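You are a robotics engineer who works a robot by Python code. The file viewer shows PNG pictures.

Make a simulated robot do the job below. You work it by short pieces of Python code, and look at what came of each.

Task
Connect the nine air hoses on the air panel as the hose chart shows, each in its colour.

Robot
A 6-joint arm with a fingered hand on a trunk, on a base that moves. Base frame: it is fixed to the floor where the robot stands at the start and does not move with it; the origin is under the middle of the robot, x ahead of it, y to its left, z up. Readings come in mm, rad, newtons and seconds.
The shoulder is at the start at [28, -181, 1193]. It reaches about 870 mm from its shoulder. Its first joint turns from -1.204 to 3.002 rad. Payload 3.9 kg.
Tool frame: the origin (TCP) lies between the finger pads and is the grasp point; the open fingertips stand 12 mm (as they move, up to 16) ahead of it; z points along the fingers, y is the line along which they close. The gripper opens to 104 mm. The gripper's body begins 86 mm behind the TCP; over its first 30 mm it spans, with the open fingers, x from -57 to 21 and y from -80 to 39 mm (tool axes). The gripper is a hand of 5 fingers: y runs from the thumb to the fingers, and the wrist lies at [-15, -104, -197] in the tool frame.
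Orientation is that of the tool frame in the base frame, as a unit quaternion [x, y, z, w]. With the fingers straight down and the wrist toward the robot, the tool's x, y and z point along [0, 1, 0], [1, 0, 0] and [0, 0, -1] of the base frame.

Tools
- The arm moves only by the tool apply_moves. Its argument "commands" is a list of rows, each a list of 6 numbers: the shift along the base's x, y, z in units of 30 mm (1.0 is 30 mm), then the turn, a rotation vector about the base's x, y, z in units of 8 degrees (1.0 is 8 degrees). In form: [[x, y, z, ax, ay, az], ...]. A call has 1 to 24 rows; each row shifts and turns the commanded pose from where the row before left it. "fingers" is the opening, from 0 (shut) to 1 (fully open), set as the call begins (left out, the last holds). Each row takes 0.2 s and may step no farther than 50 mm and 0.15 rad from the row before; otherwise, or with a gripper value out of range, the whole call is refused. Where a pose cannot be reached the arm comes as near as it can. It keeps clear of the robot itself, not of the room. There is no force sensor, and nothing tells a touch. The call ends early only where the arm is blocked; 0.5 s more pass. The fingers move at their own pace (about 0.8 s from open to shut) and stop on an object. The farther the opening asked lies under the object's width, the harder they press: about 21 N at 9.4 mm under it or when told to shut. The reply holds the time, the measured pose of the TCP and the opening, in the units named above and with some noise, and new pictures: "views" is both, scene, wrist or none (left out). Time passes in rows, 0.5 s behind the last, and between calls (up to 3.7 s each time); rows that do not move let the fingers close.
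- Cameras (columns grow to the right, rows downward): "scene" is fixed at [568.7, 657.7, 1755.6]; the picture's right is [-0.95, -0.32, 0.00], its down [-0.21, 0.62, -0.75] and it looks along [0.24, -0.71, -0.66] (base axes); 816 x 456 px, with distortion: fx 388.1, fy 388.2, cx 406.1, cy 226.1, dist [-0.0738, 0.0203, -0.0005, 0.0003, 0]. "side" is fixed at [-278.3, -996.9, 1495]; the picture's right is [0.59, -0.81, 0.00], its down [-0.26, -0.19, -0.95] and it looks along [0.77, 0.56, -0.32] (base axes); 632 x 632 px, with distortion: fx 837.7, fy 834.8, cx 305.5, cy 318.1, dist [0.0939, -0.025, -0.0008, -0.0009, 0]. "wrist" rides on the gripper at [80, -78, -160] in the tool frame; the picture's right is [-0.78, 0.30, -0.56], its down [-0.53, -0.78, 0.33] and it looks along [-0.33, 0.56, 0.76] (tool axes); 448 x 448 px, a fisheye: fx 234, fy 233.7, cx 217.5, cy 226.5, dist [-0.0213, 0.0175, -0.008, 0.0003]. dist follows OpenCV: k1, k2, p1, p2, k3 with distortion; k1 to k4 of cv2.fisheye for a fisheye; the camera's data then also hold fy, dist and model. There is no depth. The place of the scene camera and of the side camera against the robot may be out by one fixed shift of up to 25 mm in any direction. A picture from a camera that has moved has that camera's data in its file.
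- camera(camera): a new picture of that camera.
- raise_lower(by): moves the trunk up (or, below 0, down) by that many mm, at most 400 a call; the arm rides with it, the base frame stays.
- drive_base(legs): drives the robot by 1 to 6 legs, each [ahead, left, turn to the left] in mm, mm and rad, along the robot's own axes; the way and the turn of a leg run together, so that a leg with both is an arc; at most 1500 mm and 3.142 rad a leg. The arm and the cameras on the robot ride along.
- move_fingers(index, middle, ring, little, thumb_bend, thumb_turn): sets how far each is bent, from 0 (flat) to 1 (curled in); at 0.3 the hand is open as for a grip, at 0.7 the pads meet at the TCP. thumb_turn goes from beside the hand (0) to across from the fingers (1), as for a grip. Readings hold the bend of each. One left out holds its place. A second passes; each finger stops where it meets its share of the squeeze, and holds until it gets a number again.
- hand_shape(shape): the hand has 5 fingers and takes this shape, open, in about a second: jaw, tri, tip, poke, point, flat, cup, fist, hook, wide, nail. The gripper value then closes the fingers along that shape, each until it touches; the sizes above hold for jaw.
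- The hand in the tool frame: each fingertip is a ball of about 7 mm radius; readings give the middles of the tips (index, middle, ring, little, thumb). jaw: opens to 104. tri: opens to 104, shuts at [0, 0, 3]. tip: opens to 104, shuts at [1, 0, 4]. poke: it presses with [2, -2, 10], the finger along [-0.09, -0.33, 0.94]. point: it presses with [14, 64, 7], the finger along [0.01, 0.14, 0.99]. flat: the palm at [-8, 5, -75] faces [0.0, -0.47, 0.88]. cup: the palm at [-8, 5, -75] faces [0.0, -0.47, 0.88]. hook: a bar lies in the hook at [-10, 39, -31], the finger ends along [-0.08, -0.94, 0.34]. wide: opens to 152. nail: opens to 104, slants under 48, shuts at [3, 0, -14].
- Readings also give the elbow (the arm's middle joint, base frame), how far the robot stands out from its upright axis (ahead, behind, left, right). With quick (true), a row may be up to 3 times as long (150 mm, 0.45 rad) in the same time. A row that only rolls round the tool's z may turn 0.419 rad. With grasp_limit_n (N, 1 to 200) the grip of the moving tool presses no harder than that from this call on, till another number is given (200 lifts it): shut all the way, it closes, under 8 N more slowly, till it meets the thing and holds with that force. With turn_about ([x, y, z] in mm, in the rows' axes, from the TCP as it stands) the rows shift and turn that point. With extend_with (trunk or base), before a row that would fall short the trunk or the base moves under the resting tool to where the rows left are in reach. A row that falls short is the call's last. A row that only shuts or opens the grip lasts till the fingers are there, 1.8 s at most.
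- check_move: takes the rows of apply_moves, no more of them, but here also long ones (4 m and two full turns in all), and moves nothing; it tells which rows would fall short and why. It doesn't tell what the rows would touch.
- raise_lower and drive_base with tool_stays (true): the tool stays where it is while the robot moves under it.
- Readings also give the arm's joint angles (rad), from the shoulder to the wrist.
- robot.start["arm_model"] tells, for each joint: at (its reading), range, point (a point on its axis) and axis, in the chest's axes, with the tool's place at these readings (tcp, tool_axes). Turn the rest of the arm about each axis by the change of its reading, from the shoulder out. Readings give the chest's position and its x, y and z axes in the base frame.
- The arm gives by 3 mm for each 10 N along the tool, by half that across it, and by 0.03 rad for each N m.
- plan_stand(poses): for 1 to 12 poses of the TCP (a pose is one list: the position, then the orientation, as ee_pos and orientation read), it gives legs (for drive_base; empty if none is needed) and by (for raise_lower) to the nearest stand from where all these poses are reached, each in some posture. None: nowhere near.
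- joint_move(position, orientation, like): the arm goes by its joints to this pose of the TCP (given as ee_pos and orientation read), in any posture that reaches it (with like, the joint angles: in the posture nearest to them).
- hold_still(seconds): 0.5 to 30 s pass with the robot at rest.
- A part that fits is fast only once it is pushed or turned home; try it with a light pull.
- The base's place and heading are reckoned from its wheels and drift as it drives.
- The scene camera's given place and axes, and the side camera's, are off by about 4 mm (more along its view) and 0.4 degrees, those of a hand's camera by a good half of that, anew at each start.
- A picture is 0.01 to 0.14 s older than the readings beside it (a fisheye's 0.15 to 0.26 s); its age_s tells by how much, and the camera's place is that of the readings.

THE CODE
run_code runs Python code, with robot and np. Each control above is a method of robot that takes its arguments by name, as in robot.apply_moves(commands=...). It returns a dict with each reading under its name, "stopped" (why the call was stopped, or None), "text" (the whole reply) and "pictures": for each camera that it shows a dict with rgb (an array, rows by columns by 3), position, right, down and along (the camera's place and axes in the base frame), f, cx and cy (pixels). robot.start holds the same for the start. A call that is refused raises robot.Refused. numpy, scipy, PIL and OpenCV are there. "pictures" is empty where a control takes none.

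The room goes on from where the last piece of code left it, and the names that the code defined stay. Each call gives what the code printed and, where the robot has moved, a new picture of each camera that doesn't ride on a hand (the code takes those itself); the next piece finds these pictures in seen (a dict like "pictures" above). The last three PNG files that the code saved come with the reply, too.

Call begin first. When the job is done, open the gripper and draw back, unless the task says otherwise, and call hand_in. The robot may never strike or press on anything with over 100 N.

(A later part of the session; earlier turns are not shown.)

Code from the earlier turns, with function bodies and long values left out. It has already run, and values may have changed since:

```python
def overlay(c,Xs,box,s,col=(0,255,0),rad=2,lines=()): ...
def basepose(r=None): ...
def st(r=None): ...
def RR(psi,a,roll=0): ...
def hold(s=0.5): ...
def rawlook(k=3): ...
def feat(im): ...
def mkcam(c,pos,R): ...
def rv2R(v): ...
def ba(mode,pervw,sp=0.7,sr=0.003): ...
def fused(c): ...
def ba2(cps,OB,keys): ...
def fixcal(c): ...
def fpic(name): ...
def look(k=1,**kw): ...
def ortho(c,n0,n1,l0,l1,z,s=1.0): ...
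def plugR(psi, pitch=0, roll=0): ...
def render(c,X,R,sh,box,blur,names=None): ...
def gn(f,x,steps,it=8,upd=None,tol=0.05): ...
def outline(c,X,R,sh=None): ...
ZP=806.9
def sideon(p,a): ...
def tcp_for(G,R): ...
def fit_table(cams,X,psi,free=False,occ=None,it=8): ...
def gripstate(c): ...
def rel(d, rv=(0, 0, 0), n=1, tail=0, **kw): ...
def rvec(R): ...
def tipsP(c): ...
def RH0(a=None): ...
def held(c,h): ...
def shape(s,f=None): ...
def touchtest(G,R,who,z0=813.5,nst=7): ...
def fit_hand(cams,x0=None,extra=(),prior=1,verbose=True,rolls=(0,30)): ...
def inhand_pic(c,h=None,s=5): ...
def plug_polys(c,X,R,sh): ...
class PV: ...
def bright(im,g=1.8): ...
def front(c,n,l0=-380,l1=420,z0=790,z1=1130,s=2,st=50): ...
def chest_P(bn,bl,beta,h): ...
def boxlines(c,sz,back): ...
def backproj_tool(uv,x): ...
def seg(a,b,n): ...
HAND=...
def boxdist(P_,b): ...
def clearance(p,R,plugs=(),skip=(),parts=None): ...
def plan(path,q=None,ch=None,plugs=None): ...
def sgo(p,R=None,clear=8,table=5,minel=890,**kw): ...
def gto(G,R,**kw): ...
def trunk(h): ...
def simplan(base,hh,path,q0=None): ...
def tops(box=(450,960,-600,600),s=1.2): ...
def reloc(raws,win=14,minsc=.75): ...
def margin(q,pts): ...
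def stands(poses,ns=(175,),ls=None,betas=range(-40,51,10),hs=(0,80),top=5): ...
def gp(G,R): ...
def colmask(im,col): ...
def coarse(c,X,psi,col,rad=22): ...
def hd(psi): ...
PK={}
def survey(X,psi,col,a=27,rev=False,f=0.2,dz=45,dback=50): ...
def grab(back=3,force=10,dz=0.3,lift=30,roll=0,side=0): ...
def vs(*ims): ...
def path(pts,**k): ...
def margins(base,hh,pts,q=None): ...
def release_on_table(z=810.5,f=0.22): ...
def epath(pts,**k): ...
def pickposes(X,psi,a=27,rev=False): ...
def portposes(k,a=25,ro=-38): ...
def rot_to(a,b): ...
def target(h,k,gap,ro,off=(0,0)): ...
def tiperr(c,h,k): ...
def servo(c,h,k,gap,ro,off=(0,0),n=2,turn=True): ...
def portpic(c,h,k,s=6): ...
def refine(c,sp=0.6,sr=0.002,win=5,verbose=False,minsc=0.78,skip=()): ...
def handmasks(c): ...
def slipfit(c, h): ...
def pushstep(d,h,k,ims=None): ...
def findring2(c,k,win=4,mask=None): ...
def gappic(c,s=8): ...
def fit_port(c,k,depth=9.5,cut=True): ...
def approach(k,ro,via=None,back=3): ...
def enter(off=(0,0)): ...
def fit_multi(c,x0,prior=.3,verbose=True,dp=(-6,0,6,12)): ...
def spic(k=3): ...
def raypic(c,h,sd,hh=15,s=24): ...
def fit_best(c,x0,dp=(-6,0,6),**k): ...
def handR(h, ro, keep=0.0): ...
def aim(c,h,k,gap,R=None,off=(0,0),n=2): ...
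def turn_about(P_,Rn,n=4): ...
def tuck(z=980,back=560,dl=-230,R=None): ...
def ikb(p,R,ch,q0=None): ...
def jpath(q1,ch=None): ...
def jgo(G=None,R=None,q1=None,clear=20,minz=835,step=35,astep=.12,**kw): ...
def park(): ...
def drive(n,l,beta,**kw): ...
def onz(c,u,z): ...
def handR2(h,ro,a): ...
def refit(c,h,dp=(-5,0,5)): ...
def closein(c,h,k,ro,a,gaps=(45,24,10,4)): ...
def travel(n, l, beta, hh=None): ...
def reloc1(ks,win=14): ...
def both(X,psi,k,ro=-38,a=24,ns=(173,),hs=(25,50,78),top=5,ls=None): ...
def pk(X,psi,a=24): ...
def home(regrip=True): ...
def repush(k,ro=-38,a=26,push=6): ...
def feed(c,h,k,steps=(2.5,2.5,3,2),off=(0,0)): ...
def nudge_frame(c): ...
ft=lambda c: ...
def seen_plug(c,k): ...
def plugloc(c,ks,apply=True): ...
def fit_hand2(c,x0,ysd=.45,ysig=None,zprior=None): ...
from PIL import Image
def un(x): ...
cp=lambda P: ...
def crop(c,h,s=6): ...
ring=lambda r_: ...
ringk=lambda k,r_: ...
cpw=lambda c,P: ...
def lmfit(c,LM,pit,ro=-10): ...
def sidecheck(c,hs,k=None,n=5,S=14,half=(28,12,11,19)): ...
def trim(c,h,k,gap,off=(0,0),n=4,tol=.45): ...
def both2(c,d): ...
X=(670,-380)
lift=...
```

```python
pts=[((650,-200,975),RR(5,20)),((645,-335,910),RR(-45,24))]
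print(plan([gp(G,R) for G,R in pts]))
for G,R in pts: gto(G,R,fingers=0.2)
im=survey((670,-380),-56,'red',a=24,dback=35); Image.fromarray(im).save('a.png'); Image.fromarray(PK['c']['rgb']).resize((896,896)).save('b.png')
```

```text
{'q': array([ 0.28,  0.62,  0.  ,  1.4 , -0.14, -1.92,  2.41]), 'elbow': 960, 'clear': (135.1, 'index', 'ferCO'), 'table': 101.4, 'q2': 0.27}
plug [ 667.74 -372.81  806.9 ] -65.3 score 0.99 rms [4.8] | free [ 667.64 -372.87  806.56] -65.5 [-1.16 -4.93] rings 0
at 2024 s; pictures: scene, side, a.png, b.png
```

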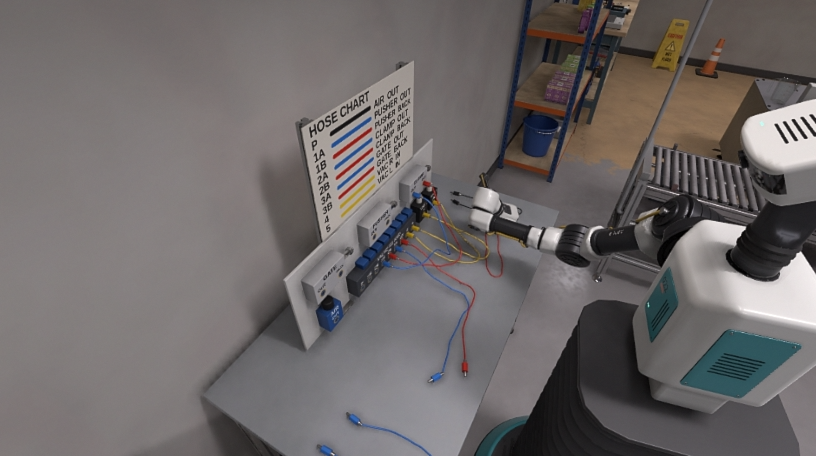

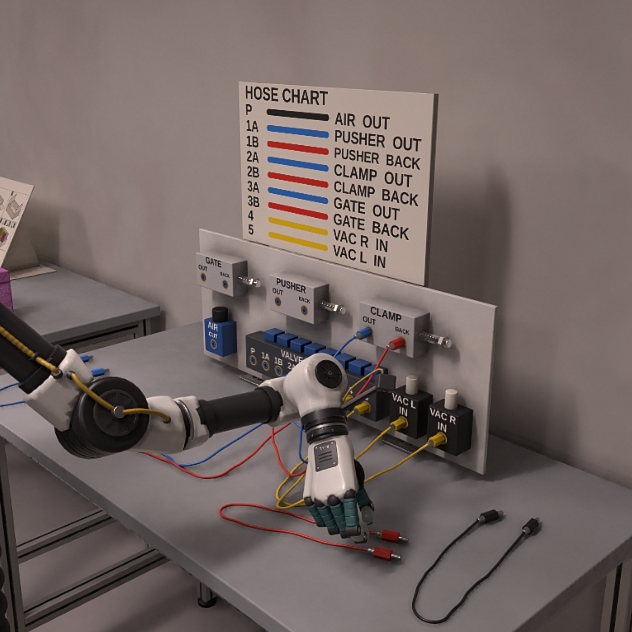

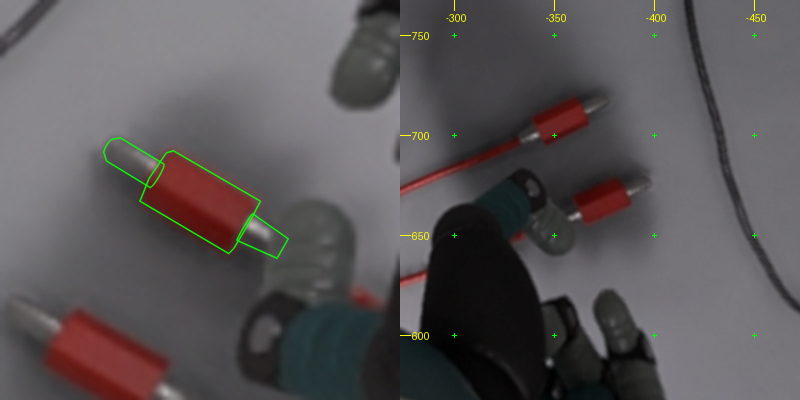

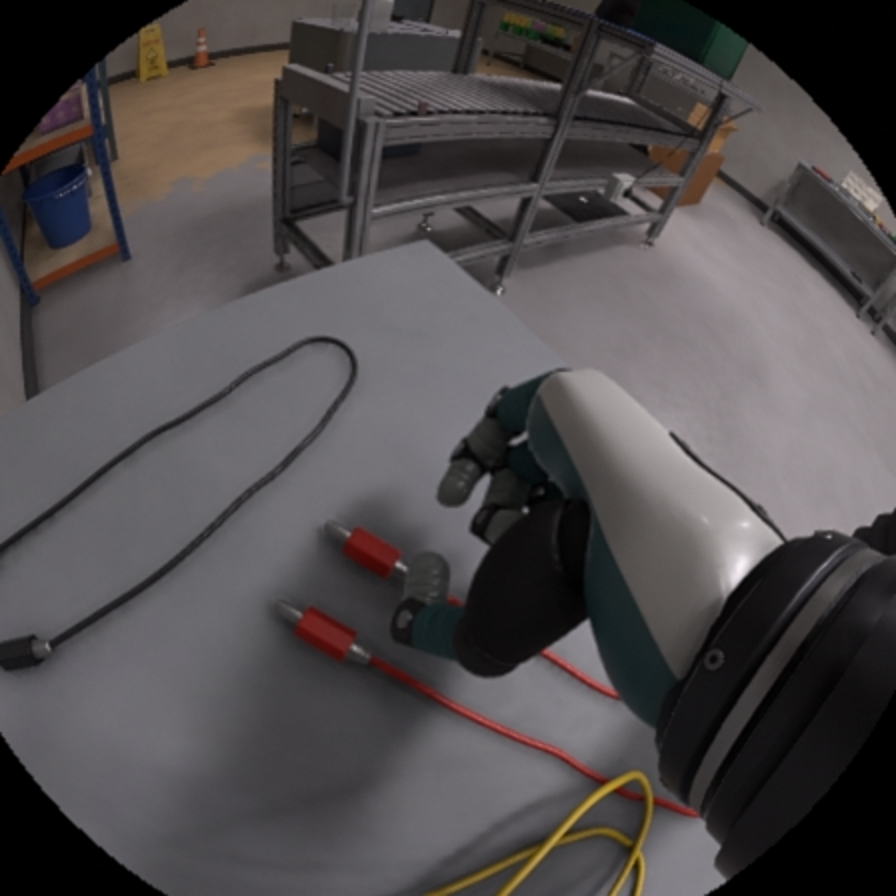

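```python
sc,Xs,ps=coarse(PK['c'],np.array([707,-352,ZP]),-62,'red'); print(Xs,ps)
def sibclear(G,R,Xs,ps):
    p,_=gp(G,R); out=[]
    for nm,S in HAND.items():
        P_=S[:,:3]@R.T+p; t=np.clip((P_-Xs)@hd(ps),-22,25); d=np.linalg.norm(P_-Xs-t[:,None]*hd(ps),axis=1)-S[:,3]-np.where(abs(t)<12.5,7.6,3.6); out.append((round(d.min(),1),nm))
    return sorted(out)[:2]
for ps_ in (-58,-62):
    print(ps_,sibclear(PK['X']-hd(ps_)*3,RR(ps_,24),Xs,ps),margins(basepose(),78,[(PK['X']+[0,0,32],RR(ps_,24)),(PK['X'],RR(ps_,24))]))
print(HAND['thumb'])
```

```text
[ 707.5 -353.   806.9] -62
-58 [(np.float64(-7.9), 'thumb'), (np.float64(40.9), 'index')] ['1.2[0.6, 0.5, 0.7, -0.2, -1.6, 2.6]', '0.8[0.7, 0.5, 0.5, -0.3, -1.5, 2.6]']
-62 [(np.float64(-8.4), 'thumb'), (np.float64(40.8), 'index')] ['1.1[0.7, 0.5, 0.6, -0.3, -1.6, 2.6]', '0.3[0.8, 0.5, 0.3, -0.3, -1.5, 2.7]']
[[   3.    -14.    -14.5     8.5 ]
 [   1.5   -25.    -16.25    9.  ]
 [   0.    -36.    -18.      9.5 ]
 [   0.    -36.    -18.      9.5 ]
 [   0.    -39.    -35.     10.25]
 [   0.    -42.    -52.     11.  ]
 [   0.    -42.    -52.     12.  ]
 [  -1.    -42.    -68.     13.  ]
 [  -2.    -42.    -84.     14.  ]
 [  -3.    -42.   -100.     15.  ]]
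at 2024 s; pictures: none, as the robot has not moved
```

```python
Xf,psf=PK['X'].copy(),PK['psi']; print(HAND['index'])
for ps_ in (-54,-58,-62):
    print(ps_,sibclear(Xs-hd(ps_)*3,RR(ps_,24),Xf,psf),sibclear(Xs-hd(ps_)*3+hd(ps_-90)*5,RR(ps_,24),Xf,psf),margins(basepose(),78,[(Xs+[0,0,32],RR(ps_,24)),(Xs,RR(ps_,24))]),margins((175,150,12),78,[(Xs+[0,0,32],RR(ps_,24)),(Xs,RR(ps_,24))]))
for ro in (10,20,-10,-20): print(ro,sibclear(Xf-hd(-58)*3,RR(-58,24,ro),Xs,ps))
```

```text
[[  3.    11.   -13.5    7.  ]
 [  1.5   19.   -16.75   7.5 ]
 [  0.    27.   -20.     8.  ]
 [  0.    27.   -20.     8.  ]
 [  1.5   35.   -30.5    8.5 ]
 [  3.    43.   -41.     9.  ]
 [  3.    43.   -41.     9.  ]
 [  6.    42.67 -55.67   9.67]
 [  9.    42.33 -70.33  10.33]
 [ 12.    42.   -85.    11.  ]]
-54 [(np.float64(-3.2), 'curled'), (np.float64(0.2), 'index')] [(np.float64(-3.4), 'index'), (np.float64(-1.3), 'curled')] ['0.7[0.8, 0.5, 0.5, -0.4, -1.5, 2.6]', 'X'] ['1.3[0.6, 0.4, 0.8, -0.3, -1.7, 2.6]', '0.9[0.7, 0.4, 0.6, -0.4, -1.5, 2.6]']
-58 [(np.float64(-3.3), 'curled'), (np.float64(0.4), 'index')] [(np.float64(-3.2), 'index'), (np.float64(-1.9), 'curled')] ['0.1[0.9, 0.5, 0.3, -0.4, -1.5, 2.6]', 'X'] ['1.1[0.7, 0.4, 0.7, -0.3, -1.7, 2.6]', '0.5[0.7, 0.4, 0.4, -0.4, -1.5, 2.7]']
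-62 [(np.float64(-3.2), 'curled'), (np.float64(0.6), 'index')] [(np.float64(-2.9), 'index'), (np.float64(-2.5), 'curled')] ['X', 'X'] ['0.9[0.7, 0.4, 0.6, -0.3, -1.7, 2.7]', '-0.4[0.9, 0.4, 0.1, -0.4, -1.4, 2.8]']
10 [(np.float64(-4.1), 'thumb'), (np.float64(40.7), 'index')]
20 [(np.float64(1.5), 'thumb'), (np.float64(40.2), 'index')]
-10 [(np.float64(-7.1), 'thumb'), (np.float64(40.9), 'index')]
-20 [(np.float64(-9.5), 'thumb'), (np.float64(40.6), 'index')]
at 2024 s; pictures: none, as the robot has not moved
```

```python
rel([0,0,25],n=2); shape('poke'); c=look(1); print(c['tips'][0])
R=c['tR']; tipP=lambda c:c['tp']+c['tR']@c['tips'][0]
M=(Xf+Xs)/2; M[2]=840; u=hd(psf-90)
print(plan([(M-[0,0,31]-R@c['tips'][0],R),(M-[0,0,31]+u*35-R@c['tips'][0],R)]))
rel(M-tipP(c),n=3); c=look(1); print(tipP(c),((c['tips']@c['tR'].T+c['tp'])).round())
Image.fromarray(bright(overlay(c,[M-[0,0,31],Xf,Xs],(120,170,320,370),4),1.3)).save('a.png')
```

```text
[ 2.8 -1.3  3.5]
{'q': array([ 0.47,  0.54,  0.  ,  0.85, -0.22, -1.65,  2.57]), 'elbow': 985, 'clear': (81.9, 'palm', 'ferCB'), 'table': 16.7, 'q2': 0.48}
[ 684.79 -365.42  841.44] [[ 685. -365.  841.]
 [ 670. -338.  882.]
 [ 663. -321.  882.]
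 [ 656. -309.  884.]
 [ 679. -352.  882.]]
at 2029 s; pictures: scene, side, a.png
```

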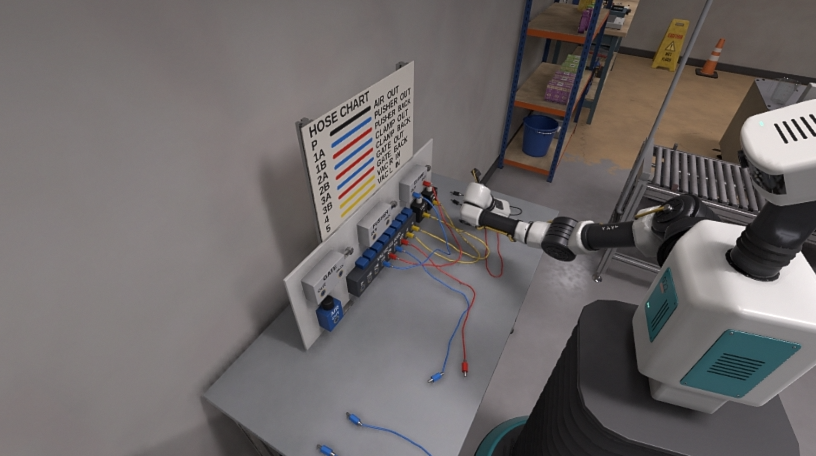

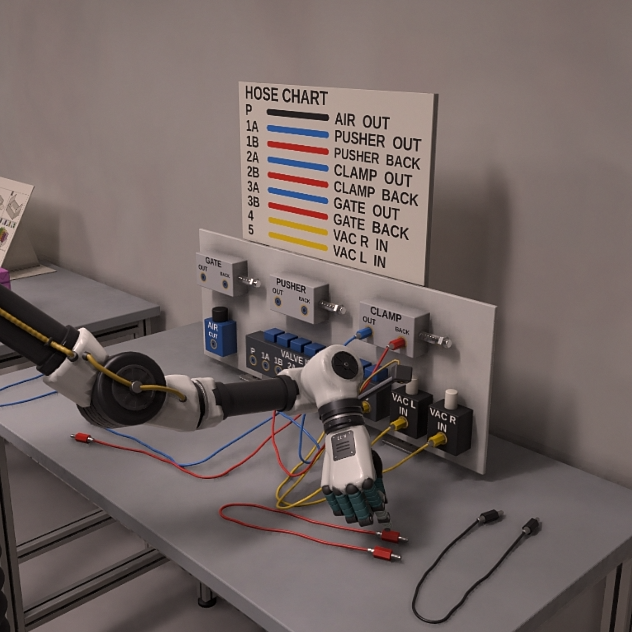

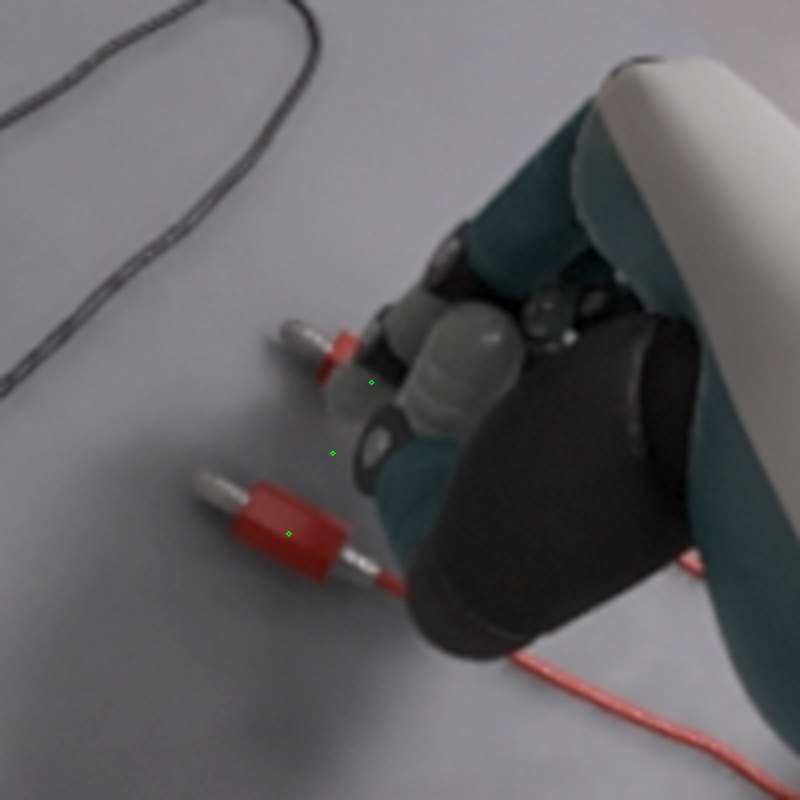

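```python
M2=(Xf+Xs)/2-hd(psf)*5; M2[2]=809
rel(M2+[0,0,10]-tipP(c),n=3); c=look(1); rel(M2-tipP(c),n=2); c=look(1); print(tipP(c))
rel(u*34,n=6); c=look(1); print(tipP(c)); rel(-u*5,n=1); rel([0,0,55],n=4); shape('nail',0.2)
im=survey(Xf+u*26,-56,'red',a=24,dback=35); Image.fromarray(im).save('a.png')
print(sibclear(PK['X']-hd(-58)*3,RR(-58,24),Xs,ps),margins(basepose(),78,[(PK['X']+[0,0,32],RR(-58,24)),(PK['X'],RR(-58,24))]))
```

```text
[ 685.82 -358.26  807.98]
[ 657.08 -370.34  808.65]
plug [ 642.23 -380.79  806.9 ] -74.6 score 0.98 rms [4.2] | free [ 642.07 -381.06  806.32] -74.3 [ 1.22 -4.46] rings 0
[(np.float64(22.2), 'thumb'), (np.float64(67.2), 'index')] ['1.2[0.4, 0.6, 0.9, -0.2, -1.7, 2.6]', '1.1[0.5, 0.5, 0.8, -0.2, -1.6, 2.6]']
at 2042 s; pictures: scene, side, a.png
```

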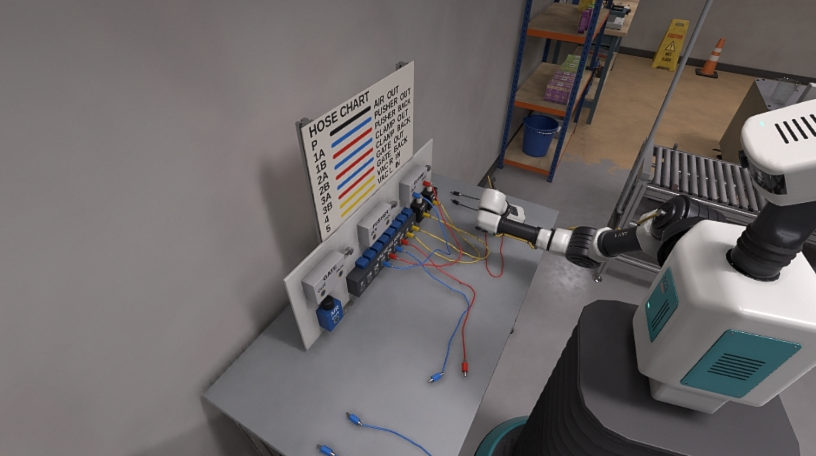

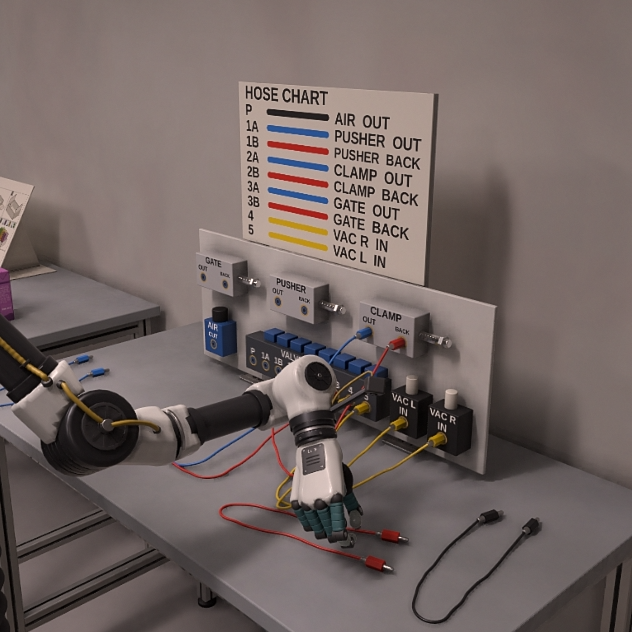

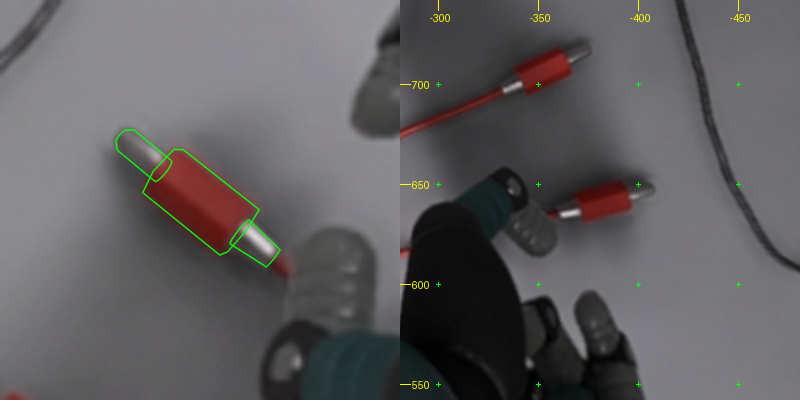

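```python
print(margins(basepose(),78,[(PK['X']+[0,0,32],RR(-67,24)),(PK['X'],RR(-67,24))]))
PK['psi']=-67; im=grab(back=2,force=10,dz=0); h=refit(PK['c2'],dict(x=[2,0,-2,-4,0,0])); Image.fromarray(im).save('a.png')
```

```text
['0.9[0.6, 0.6, 0.7, -0.2, -1.7, 2.7]', '0.7[0.7, 0.5, 0.5, -0.2, -1.6, 2.7]']
tips before [[ -1.79 -18.78   1.16]
 [ -2.57  18.72   1.08]] after [ -1.31 -12.22   0.68  -2.56  13.79   2.84] w 12.0
width 11.4
fit [ 3.1 -0.  -1.8 -4.1  3.8 -4.6] [3.68, 3.71, 3.75] tip spread [0.  3.3 2.4]
at 2051 s; pictures: scene, side, a.png
```

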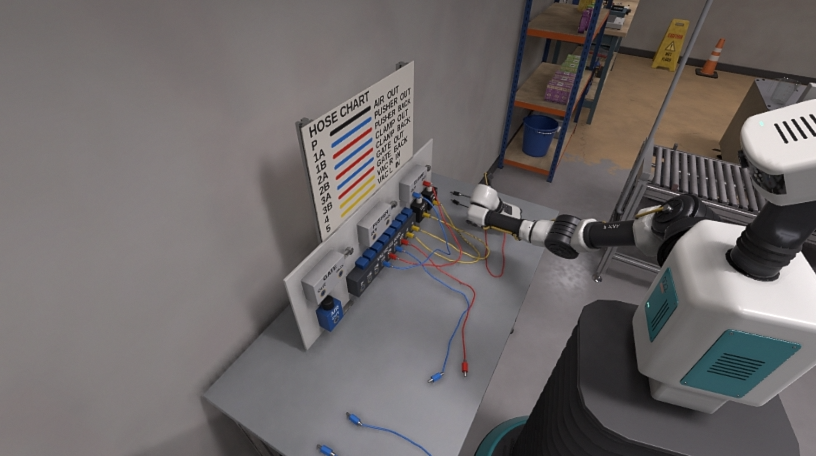

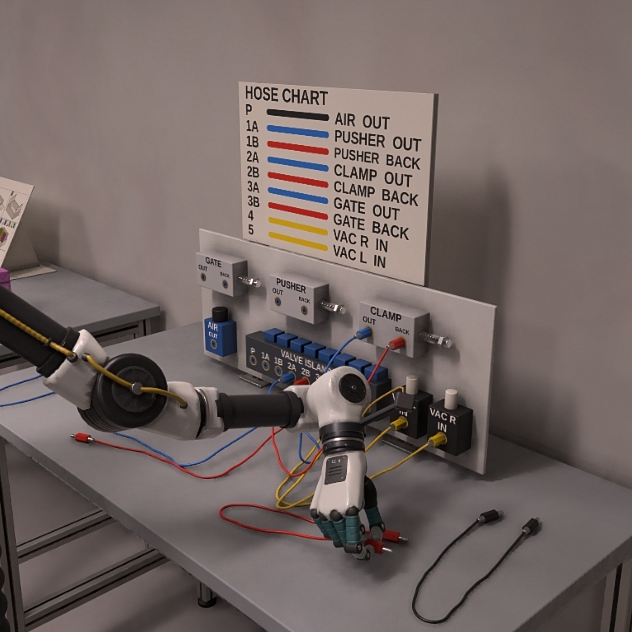

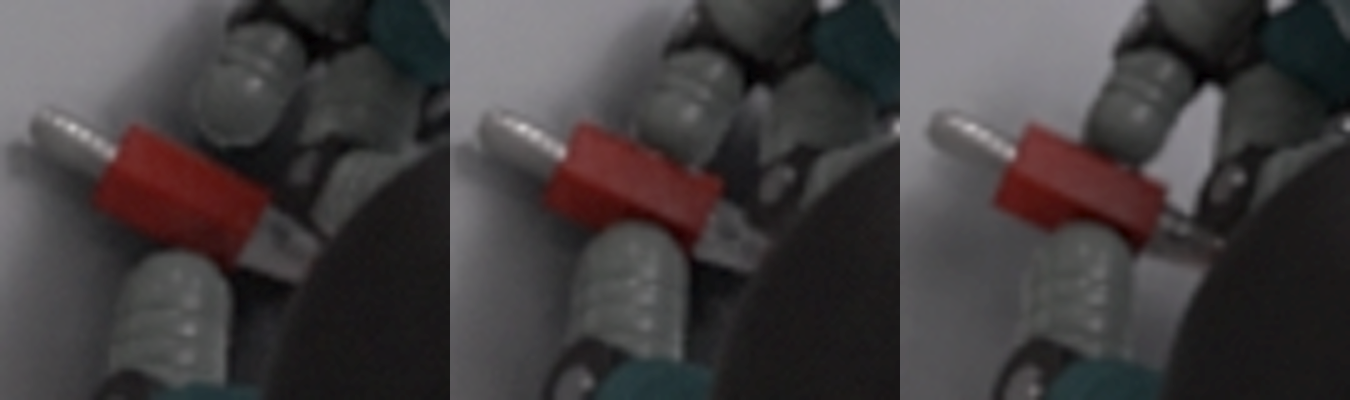

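```python
P0=((635,-370,890),RR(-25,26))
for b_ in ((166,185,11),(110,130,11),(50,70,11),(0,10,11)): print(b_,margins(b_,78,[P0]))
lift=[((625,-350,1000),RR(-5,42)),((615,-340,1150),RR(10,60)),((605,-335,1300),RR(15,75)),((600,-330,1420),RR(20,80))]
print(margins((0,10,11),78,[P0]+lift))
assert path([P0],step=12)
drive(0,10,11.4,tool_stays=True); st()
print(path(lift[:2],step=14))
```

```text
(166, 185, 11) ['1.3[-0.0, 0.8, 1.6, 0.1, -1.6, 2.4]']
(110, 130, 11) ['1.7[0.3, 0.6, 1.4, -0.2, -1.6, 2.2]']
(50, 70, 11) ['1.9[0.5, 0.4, 1.2, -0.4, -1.6, 2.2]']
(0, 10, 11) ['1.5[0.7, 0.2, 0.9, -0.6, -1.5, 2.2]']
['1.5[0.7, 0.2, 0.9, -0.6, -1.5, 2.2]', '1.8[0.4, 0.3, 1.6, -0.5, -1.5, 2.0]', '2.4[0.4, 0.5, 2.0, -0.2, -1.4, 2.0]', '1.7[0.6, 0.7, 2.1, -0.0, -1.5, 2.0]', '1.9[0.9, 0.7, 2.0, 0.1, -1.6, 1.9]']
base [ 8.  13.8 11.2]
tcp [ 648.05 -365.92  875.3 ] w 10.5 q [ 0.71  0.23  0.85 -0.59 -1.52  2.23] elbow [ 293.34 -192.78 1044.4 ] trunk -376.0
True
at 2066 s; pictures: scene, side
```

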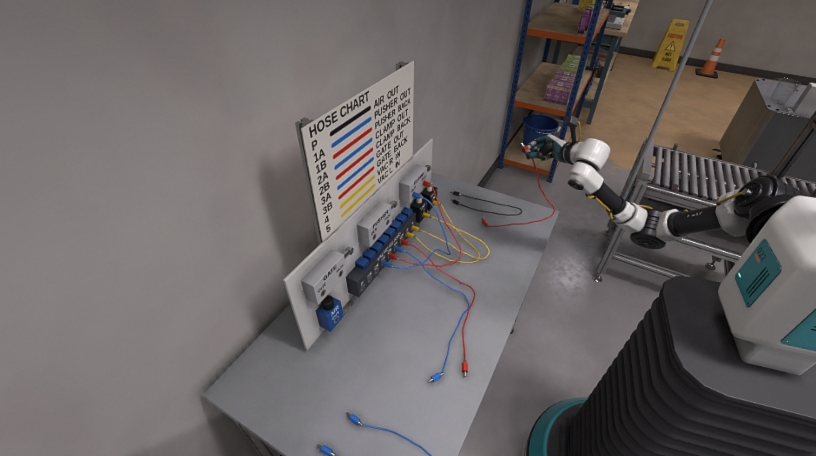

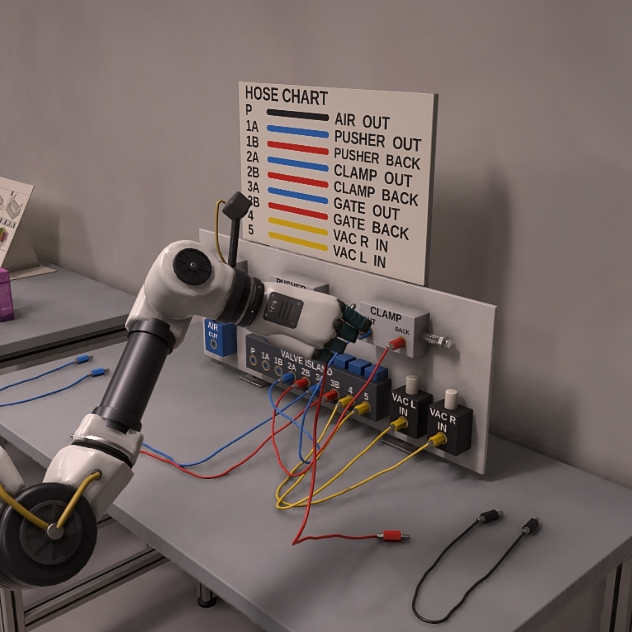

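```python
print(path([((640,-340,1300),RR(15,75))],step=14)); print(path([((645,-340,1385),RR(20,80)),((635,-340,1425),RR(20,80))],step=6)); hold(2); st()
```

```text
True
True
tcp [ 649.12 -335.88 1420.8 ] w 9.4 q [ 0.99  0.63  1.89  0.08 -1.5   1.78] elbow [ 326.21 -305.79 1144.3 ] trunk -376.0
at 2076 s; pictures: scene, side
```

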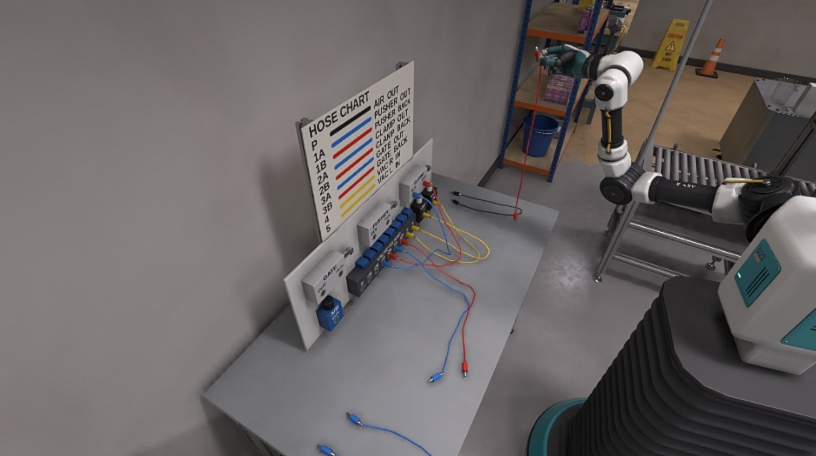

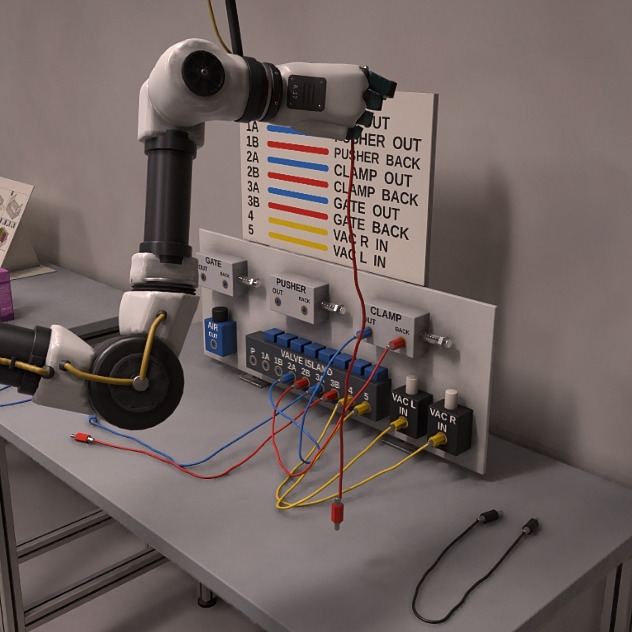

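```python
Rl=RR(20,80)
for dl in (-620,-560,-500,-400,-300,-200,-100): print(dl,margins((8,0,11),78,[((635,dl,1425),Rl)]),margins((-40,0,11),78,[((635,dl,1425),Rl)]))
lay=[((800,255,1400),RR(20,80)),((800,255,1362),RR(20,80)),((740,250,1320),RR(18,76)),((620,240,1200),RR(10,62)),((580,190,1115),RR(5,50)),((630,135,1020),RR(10,38)),((740,125,900),RR(15,26)),((800,130,830),RR(15,20))]
print(stands([gp(G,R) for G,R in lay[:6]],ns=(-50,0,50,100),ls=np.arange(400,701,50),betas=range(0,31,10),hs=(78,),top=6))
print(stands([gp(G,R) for G,R in lay],ns=(0,50,100),ls=np.arange(350,701,50),betas=range(0,31,10),hs=(40,78,),top=6))
```

```text
-620 ['-0.4[0.9, 1.2, 1.3, 0.8, -0.9, 1.6]'] ['0.7[1.3, 1.0, 1.0, 0.6, -1.0, 1.3]']
-560 ['-0.7[0.7, 1.3, 1.5, 0.7, -0.9, 1.9]'] ['0.7[1.1, 1.0, 1.3, 0.5, -1.0, 1.6]']
-500 ['-0.4[0.7, 1.2, 1.7, 0.6, -1.1, 2.0]'] ['1.0[1.0, 0.9, 1.5, 0.4, -1.1, 1.7]']
-400 ['1.2[0.9, 0.8, 1.9, 0.3, -1.4, 1.9]'] ['1.9[1.0, 0.7, 1.7, 0.2, -1.3, 1.8]']
-300 ['2.0[1.0, 0.4, 1.9, -0.1, -1.6, 1.7]'] ['2.0[1.1, 0.4, 1.7, -0.1, -1.4, 1.7]']
-200 ['0.6[1.1, 0.0, 1.9, -0.5, -1.6, 1.6]'] ['0.7[1.1, 0.0, 1.7, -0.5, -1.4, 1.6]']
-100 ['-0.7[1.1, -0.3, 1.8, -0.8, -1.4, 1.6]'] ['-0.4[1.2, -0.2, 1.6, -0.8, -1.3, 1.7]']
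[(np.float64(1.64), 0, 600, 10, 78, [0.4, 0.7, 1.6, 0.0, -1.3, 1.8]), (np.float64(1.58), 0, 550, 10, 78, [0.4, 0.5, 1.6, -0.1, -1.4, 1.8]), (np.float64(1.56), 50, 650, 0, 78, [0.5, 0.6, 1.5, 0.0, -1.3, 1.6]), (np.float64(1.51), -50, 500, 20, 78, [0.3, 0.7, 1.6, -0.1, -1.4, 1.9]), (np.float64(1.47), -50, 450, 20, 78, [0.4, 0.5, 1.6, -0.2, -1.5, 1.9]), (np.float64(1.34), 50, 700, 0, 78, [0.5, 0.7, 1.4, 0.1, -1.2, 1.6])]
[(np.float64(0.46), 100, 500, 10, 78, [0.8, 0.3, 0.6, -0.5, -0.9, 1.7]), (np.float64(0.43), 50, 350, 30, 78, [0.6, 0.4, 0.8, -0.4, -1.2, 1.9]), (np.float64(0.28), 100, 500, 10, 40, [0.7, 0.3, 0.8, -0.4, -1.1, 1.6]), (np.float64(0.28), 50, 400, 20, 40, [0.8, 0.3, 0.7, -0.5, -1.1, 1.7]), (np.float64(0.27), 50, 400, 20, 78, [0.9, 0.3, 0.4, -0.5, -0.9, 1.9]), (np.float64(0.25), 50, 450, 20, 78, [0.9, 0.3, 0.3, -0.5, -0.9, 1.8])]
at 2076 s; pictures: none, as the robot has not moved
```

```python
drive(-40,160,11.2,tool_stays=True); assert path([((625,-50,1425),Rl)],step=12)
drive(-40,450,11.2,tool_stays=True); assert path([((635,245,1425),Rl)],step=12)
drive(30,570,9,tool_stays=True); st()
```

```text
base [-40.7 154.9  11. ]
base [-43.5 458.6  11.2]
base [ 31.4 573.8   9.4]
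tcp [ 649.28  251.54 1421.  ] w 8.0 q [ 1.03  0.46  1.96 -0.04 -1.6   1.7 ] elbow [ 361.87  291.4  1141.8 ] trunk -376.0
at 2107 s; pictures: scene, side
```

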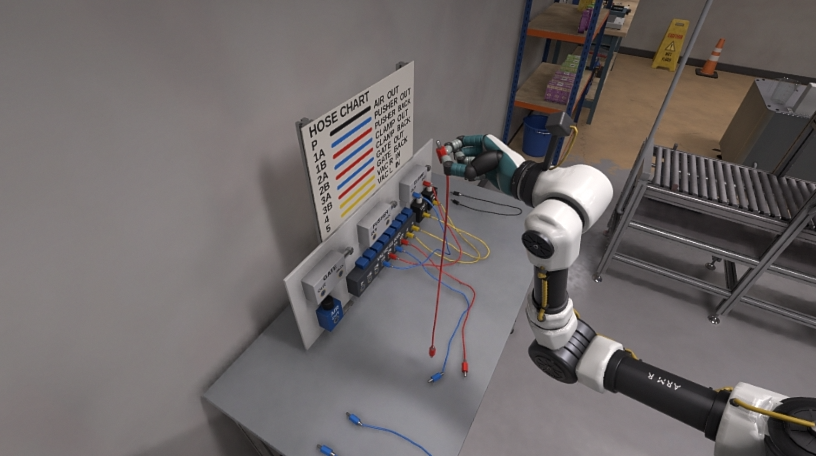

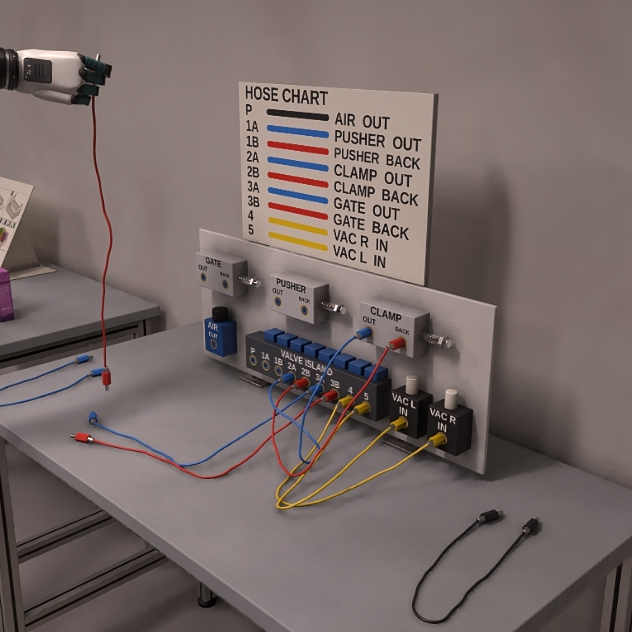

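```python
lay=[((815,255,1385),RR(20,80)),((815,255,1364),RR(20,80)),((745,252,1325),RR(18,76)),((630,245,1205),RR(10,62)),((590,200,1115),RR(5,50)),((630,145,1020),RR(10,38)),((720,130,915),RR(15,26))]
print(margins(basepose(),78,lay))
assert path([((740,252,1400),Rl)],step=12); assert path(lay[:1],step=7); hold(.7)
assert path(lay[1:2],step=6); assert path(lay[2:],step=14); st()
```

```text
['1.8[1.2, 0.3, 1.2, -0.2, -1.0, 1.7]', '1.8[1.2, 0.3, 1.2, -0.2, -1.0, 1.7]', '2.0[0.9, 0.4, 1.6, -0.2, -1.2, 1.7]', '2.0[0.5, 0.4, 2.0, -0.3, -1.6, 1.8]', '1.7[0.3, 0.6, 2.1, -0.2, -1.6, 1.9]', '2.0[0.3, 0.6, 1.7, -0.0, -1.4, 1.8]', '2.0[0.7, 0.4, 1.0, -0.2, -1.1, 1.5]']
tcp [722.57 132.26 900.1 ] w 8.0 q [ 0.67  0.41  0.95 -0.22 -1.07  1.51] elbow [ 299.52  294.06 1049.9 ] trunk -376.0
at 2131 s; pictures: scene, side
```

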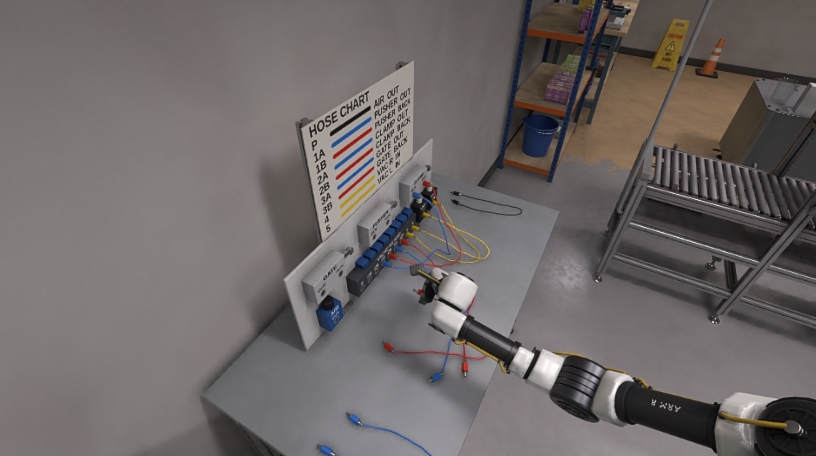

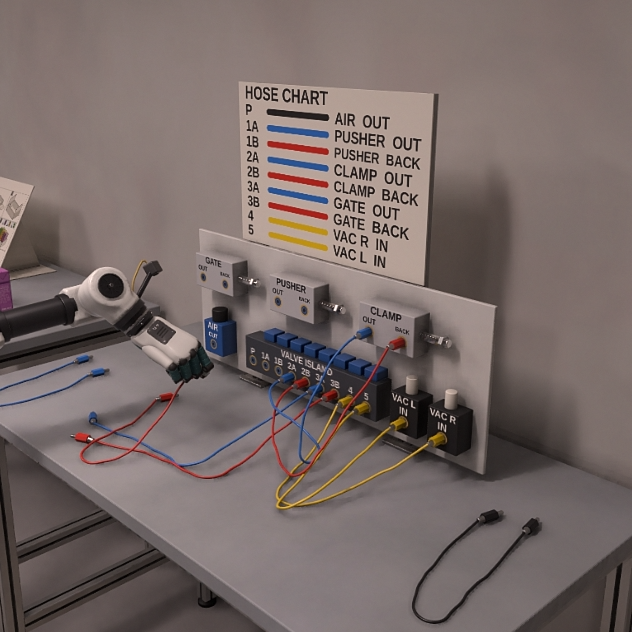

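```python
P0=((722,132,915),RR(15,26)); P1=((820,150,835),RR(15,16))
for b_ in ((100,520,9),(165,475,9),(165,475,22)): print(b_,margins(b_,78,[P0,P1]),margins(b_,50,[P0,P1]))
drive(168,475,22,tool_stays=True); trunk(50)
assert path([((780,145,870),RR(15,22)),P1],step=12)
reloc([rawlook(1)]); c=look(1,sp=.7); print(gripstate(c),c['width']); Image.fromarray(c['rgb']).resize((896,896)).save('a.png')
```

```text
(100, 520, 9) ['2.1[0.4, 0.4, 1.4, -0.2, -1.3, 1.6]', 'X'] ['2.2[0.4, 0.4, 1.5, -0.2, -1.4, 1.6]', '0.3[1.0, 0.2, 0.3, -0.5, -0.9, 1.6]']
(165, 475, 9) ['1.8[0.2, 0.3, 1.7, -0.3, -1.4, 1.6]', '1.3[0.6, 0.2, 0.9, -0.5, -1.2, 1.6]'] ['1.8[0.2, 0.3, 1.8, -0.3, -1.5, 1.6]', '1.3[0.6, 0.2, 1.1, -0.5, -1.3, 1.6]']
(165, 475, 22) ['1.4[-0.2, 0.8, 1.9, 0.0, -1.5, 2.1]', '2.4[0.3, 0.4, 1.2, -0.2, -1.3, 1.7]'] ['0.8[-0.2, 0.9, 2.0, 0.1, -1.5, 2.2]', '2.5[0.3, 0.5, 1.3, -0.2, -1.4, 1.7]']
base [162.9 476.7  21.9]
reloc [ 2.23 -2.53] -0.27 [3] maxres 0.01
reloc [ 0.01 -0.01] 0.02 [3] maxres 0.01
[823.34 147.61 836.16] 7.9
at 2143 s; pictures: scene, side, a.png
```

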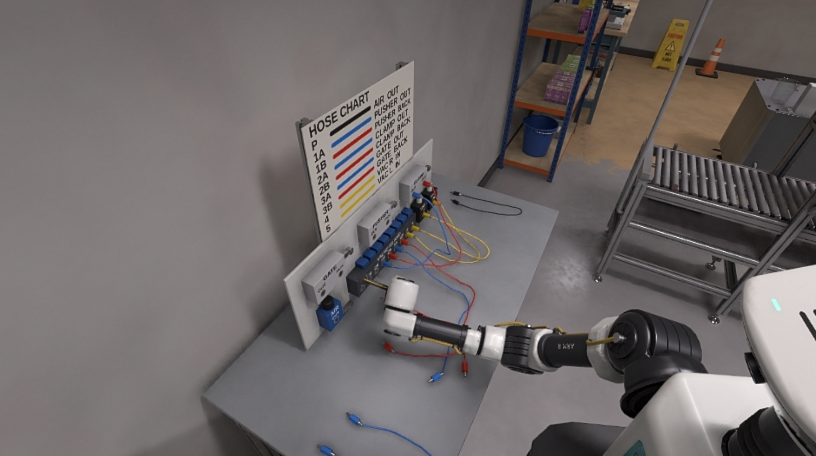

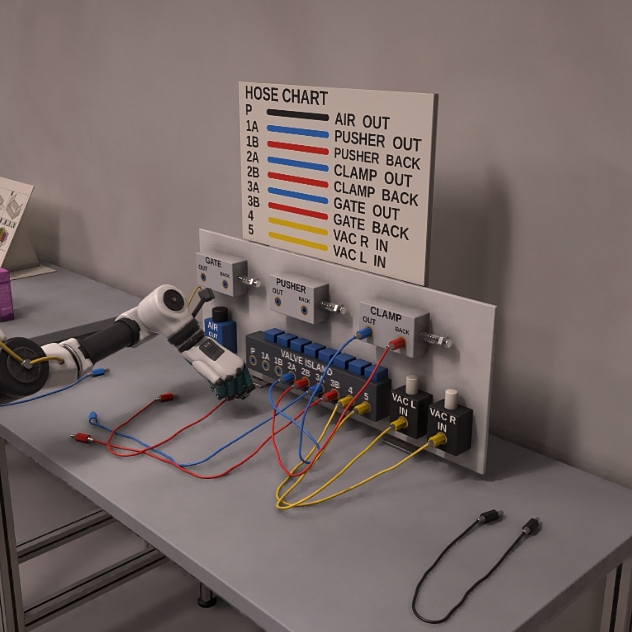

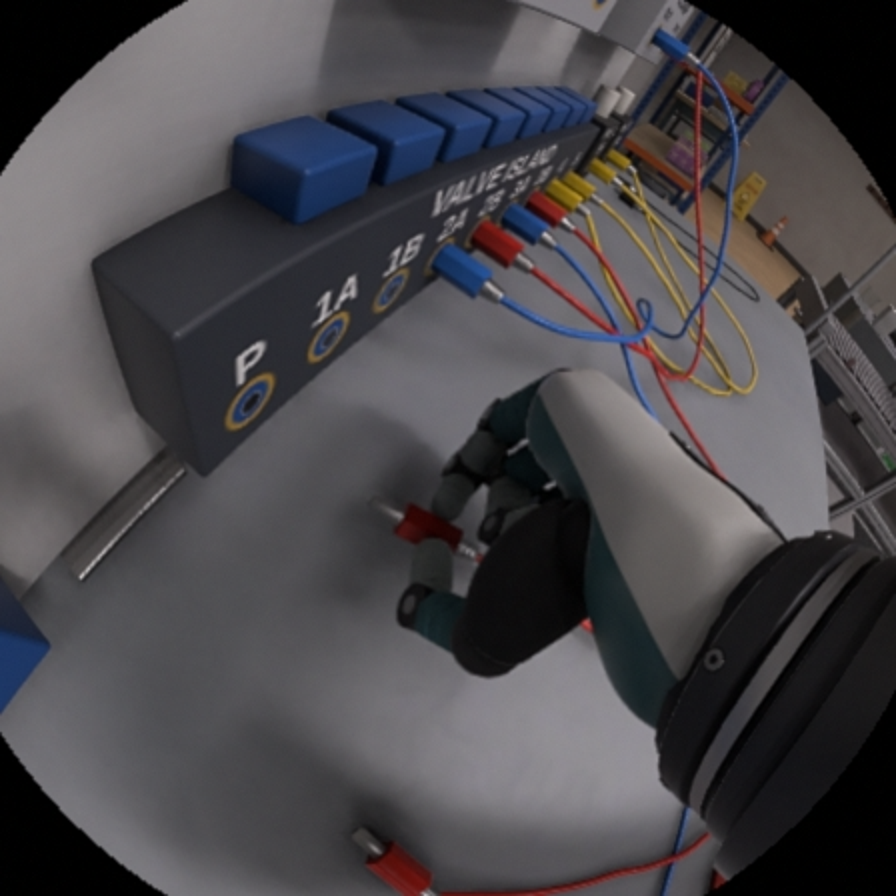

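```python
rel([8,0,0],n=1); release_on_table(812); im=survey((832,148),12,'red',a=24); Image.fromarray(im).save('a.png')
```

```text
plug [834.14 148.13 806.9 ] 12.2 score 0.97 rms [3.6] | free [833.9  148.41 807.94] 12.2 [-0.05 -4.71] rings 3
at 2151 s; pictures: scene, side, a.png
```

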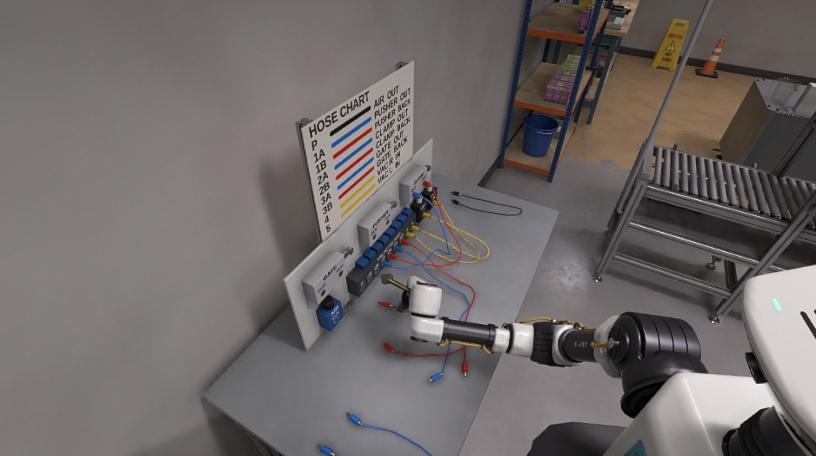

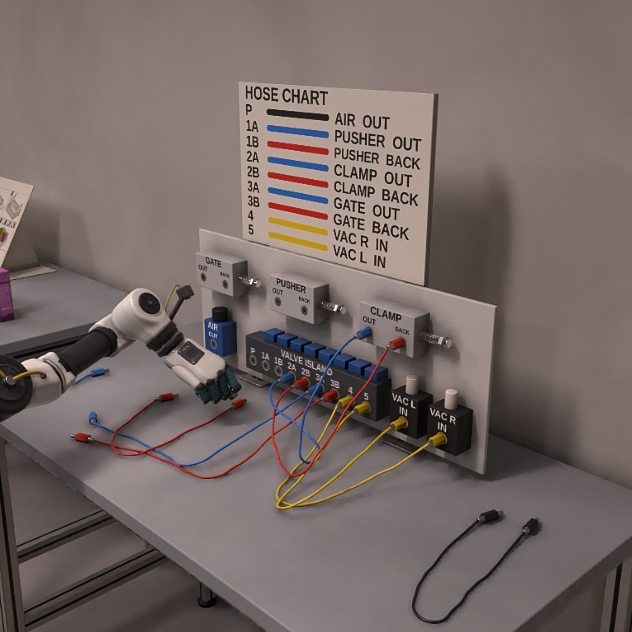

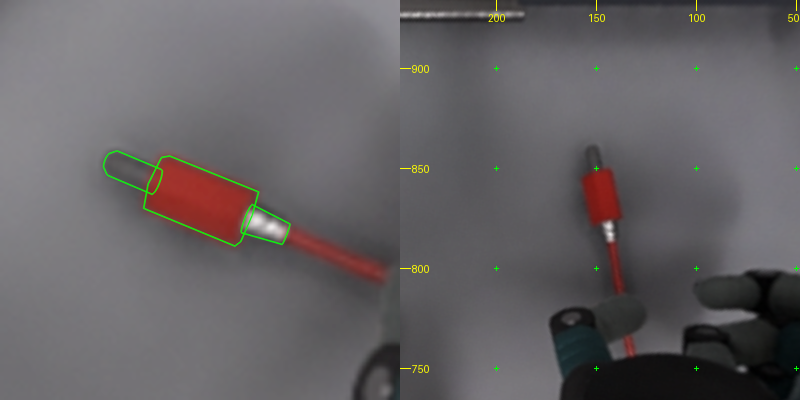

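```python
im=grab(back=3,force=10,dz=0); h=refit(PK['c2'],dict(x=[3,0,-2,0,0,0])); K='1B'; RO=-38
assert path([((822,130,875),RR(5,25,-20)),((815,97,883),RR(0,26,RO))],step=12)
reloc([rawlook(1)]); c=look(2); h=refit(c,h); print(*tiperr(c,h,K),c['width'],len(c['ob']))
Image.fromarray(np.hstack([crop(PK['c2'],h),crop(c,h)])).save('a.png')
```

```text
tips before [[ -2.6  -17.46   0.12]
 [ -3.07  18.14   2.43]] after [ -1.36 -11.8    0.74  -1.68  14.4    0.61] w 11.2
width 10.2
fit [ 1.4 -0.  -2.5  0.3  0.6 -4.7] [2.68, 2.69, 2.77] tip spread [0.  0.1 1.8]
reloc [-0.37  0.12] -0.09 [4] maxres 0.04
reloc [ 0.03 -0.08] 0.02 [5] maxres 0.05
fit [ 1.7  0.1 -1.7  0.8  0.4 -7.7] [3.87, 3.88, 3.89] tip spread [0.  0.3 0.2]
[-48.87   3.23   5.44] [2.34 1.24] 10.2 5
at 2164 s; pictures: scene, side, a.png
```

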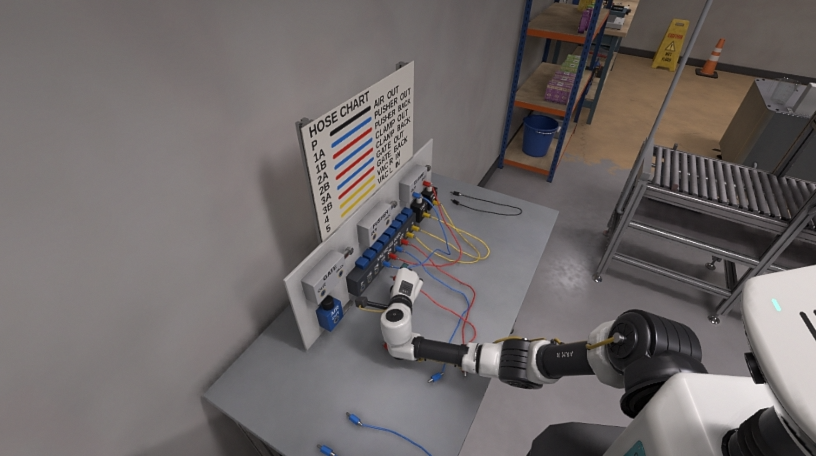

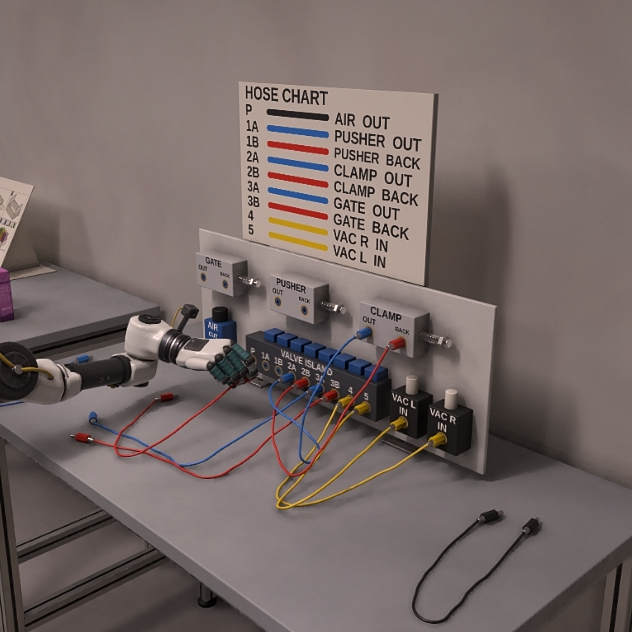

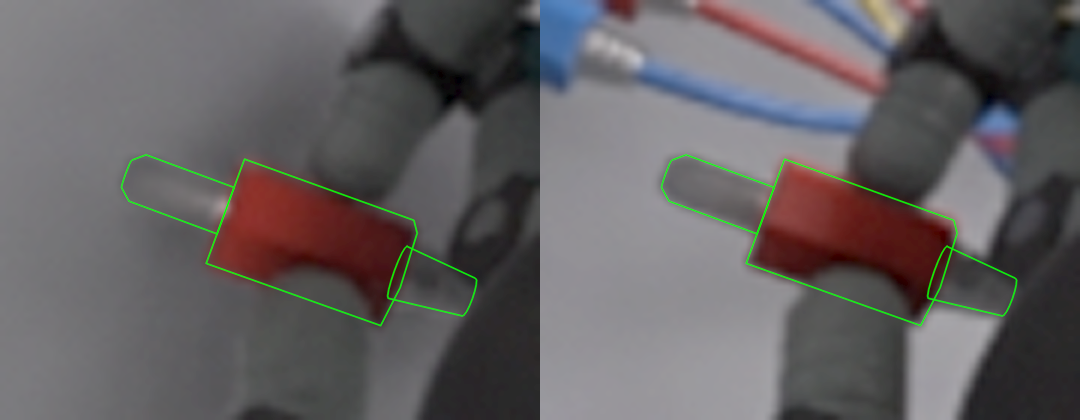

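```python
c,h,im=closein(c,h,K,RO,25,gaps=(30,18,10,4)); Image.fromarray(im).save('a.png')
```

```text
clear at home [(2.5, 'cam', 'knob'), (5.4, 'thumb', 'valve')] plug axis [1.   0.01 0.02]
fit [ 2.   0.  -3.1 -1.2  1.4 -7.1] [3.51, 3.51, 3.53] tip spread [0.  0.1 0.1]
30 err [-29.56  -1.39   1.62] [-0.1   3.02] rings 5 w 10.5
fit [ 1.8 -0.  -2.3 -1.2  1.2 -6. ] [3.49, 3.52, 3.53] tip spread [0.  0.1 0.1]
18 err [-19.1    1.39   1.04] [-0.44  2.96] rings 5 w 10.35
fit [  2.1   0.1  -3.2  -1.    0.9 -11.8] [3.43, 3.43, 3.43] tip spread [0.  0.1 0.1]
10 err [-11.33  -0.6    0.03] [-0.42  2.62] rings 4 w 10.7
fit [  1.9   0.1  -3.2  -0.6   0.5 -10.2] [4.95] tip spread [0.]
4 err [-4.48 -0.09 -0.42] [-0.34  2.02] rings 2 w 11.05
at 2172 s; pictures: scene, side, a.png
```

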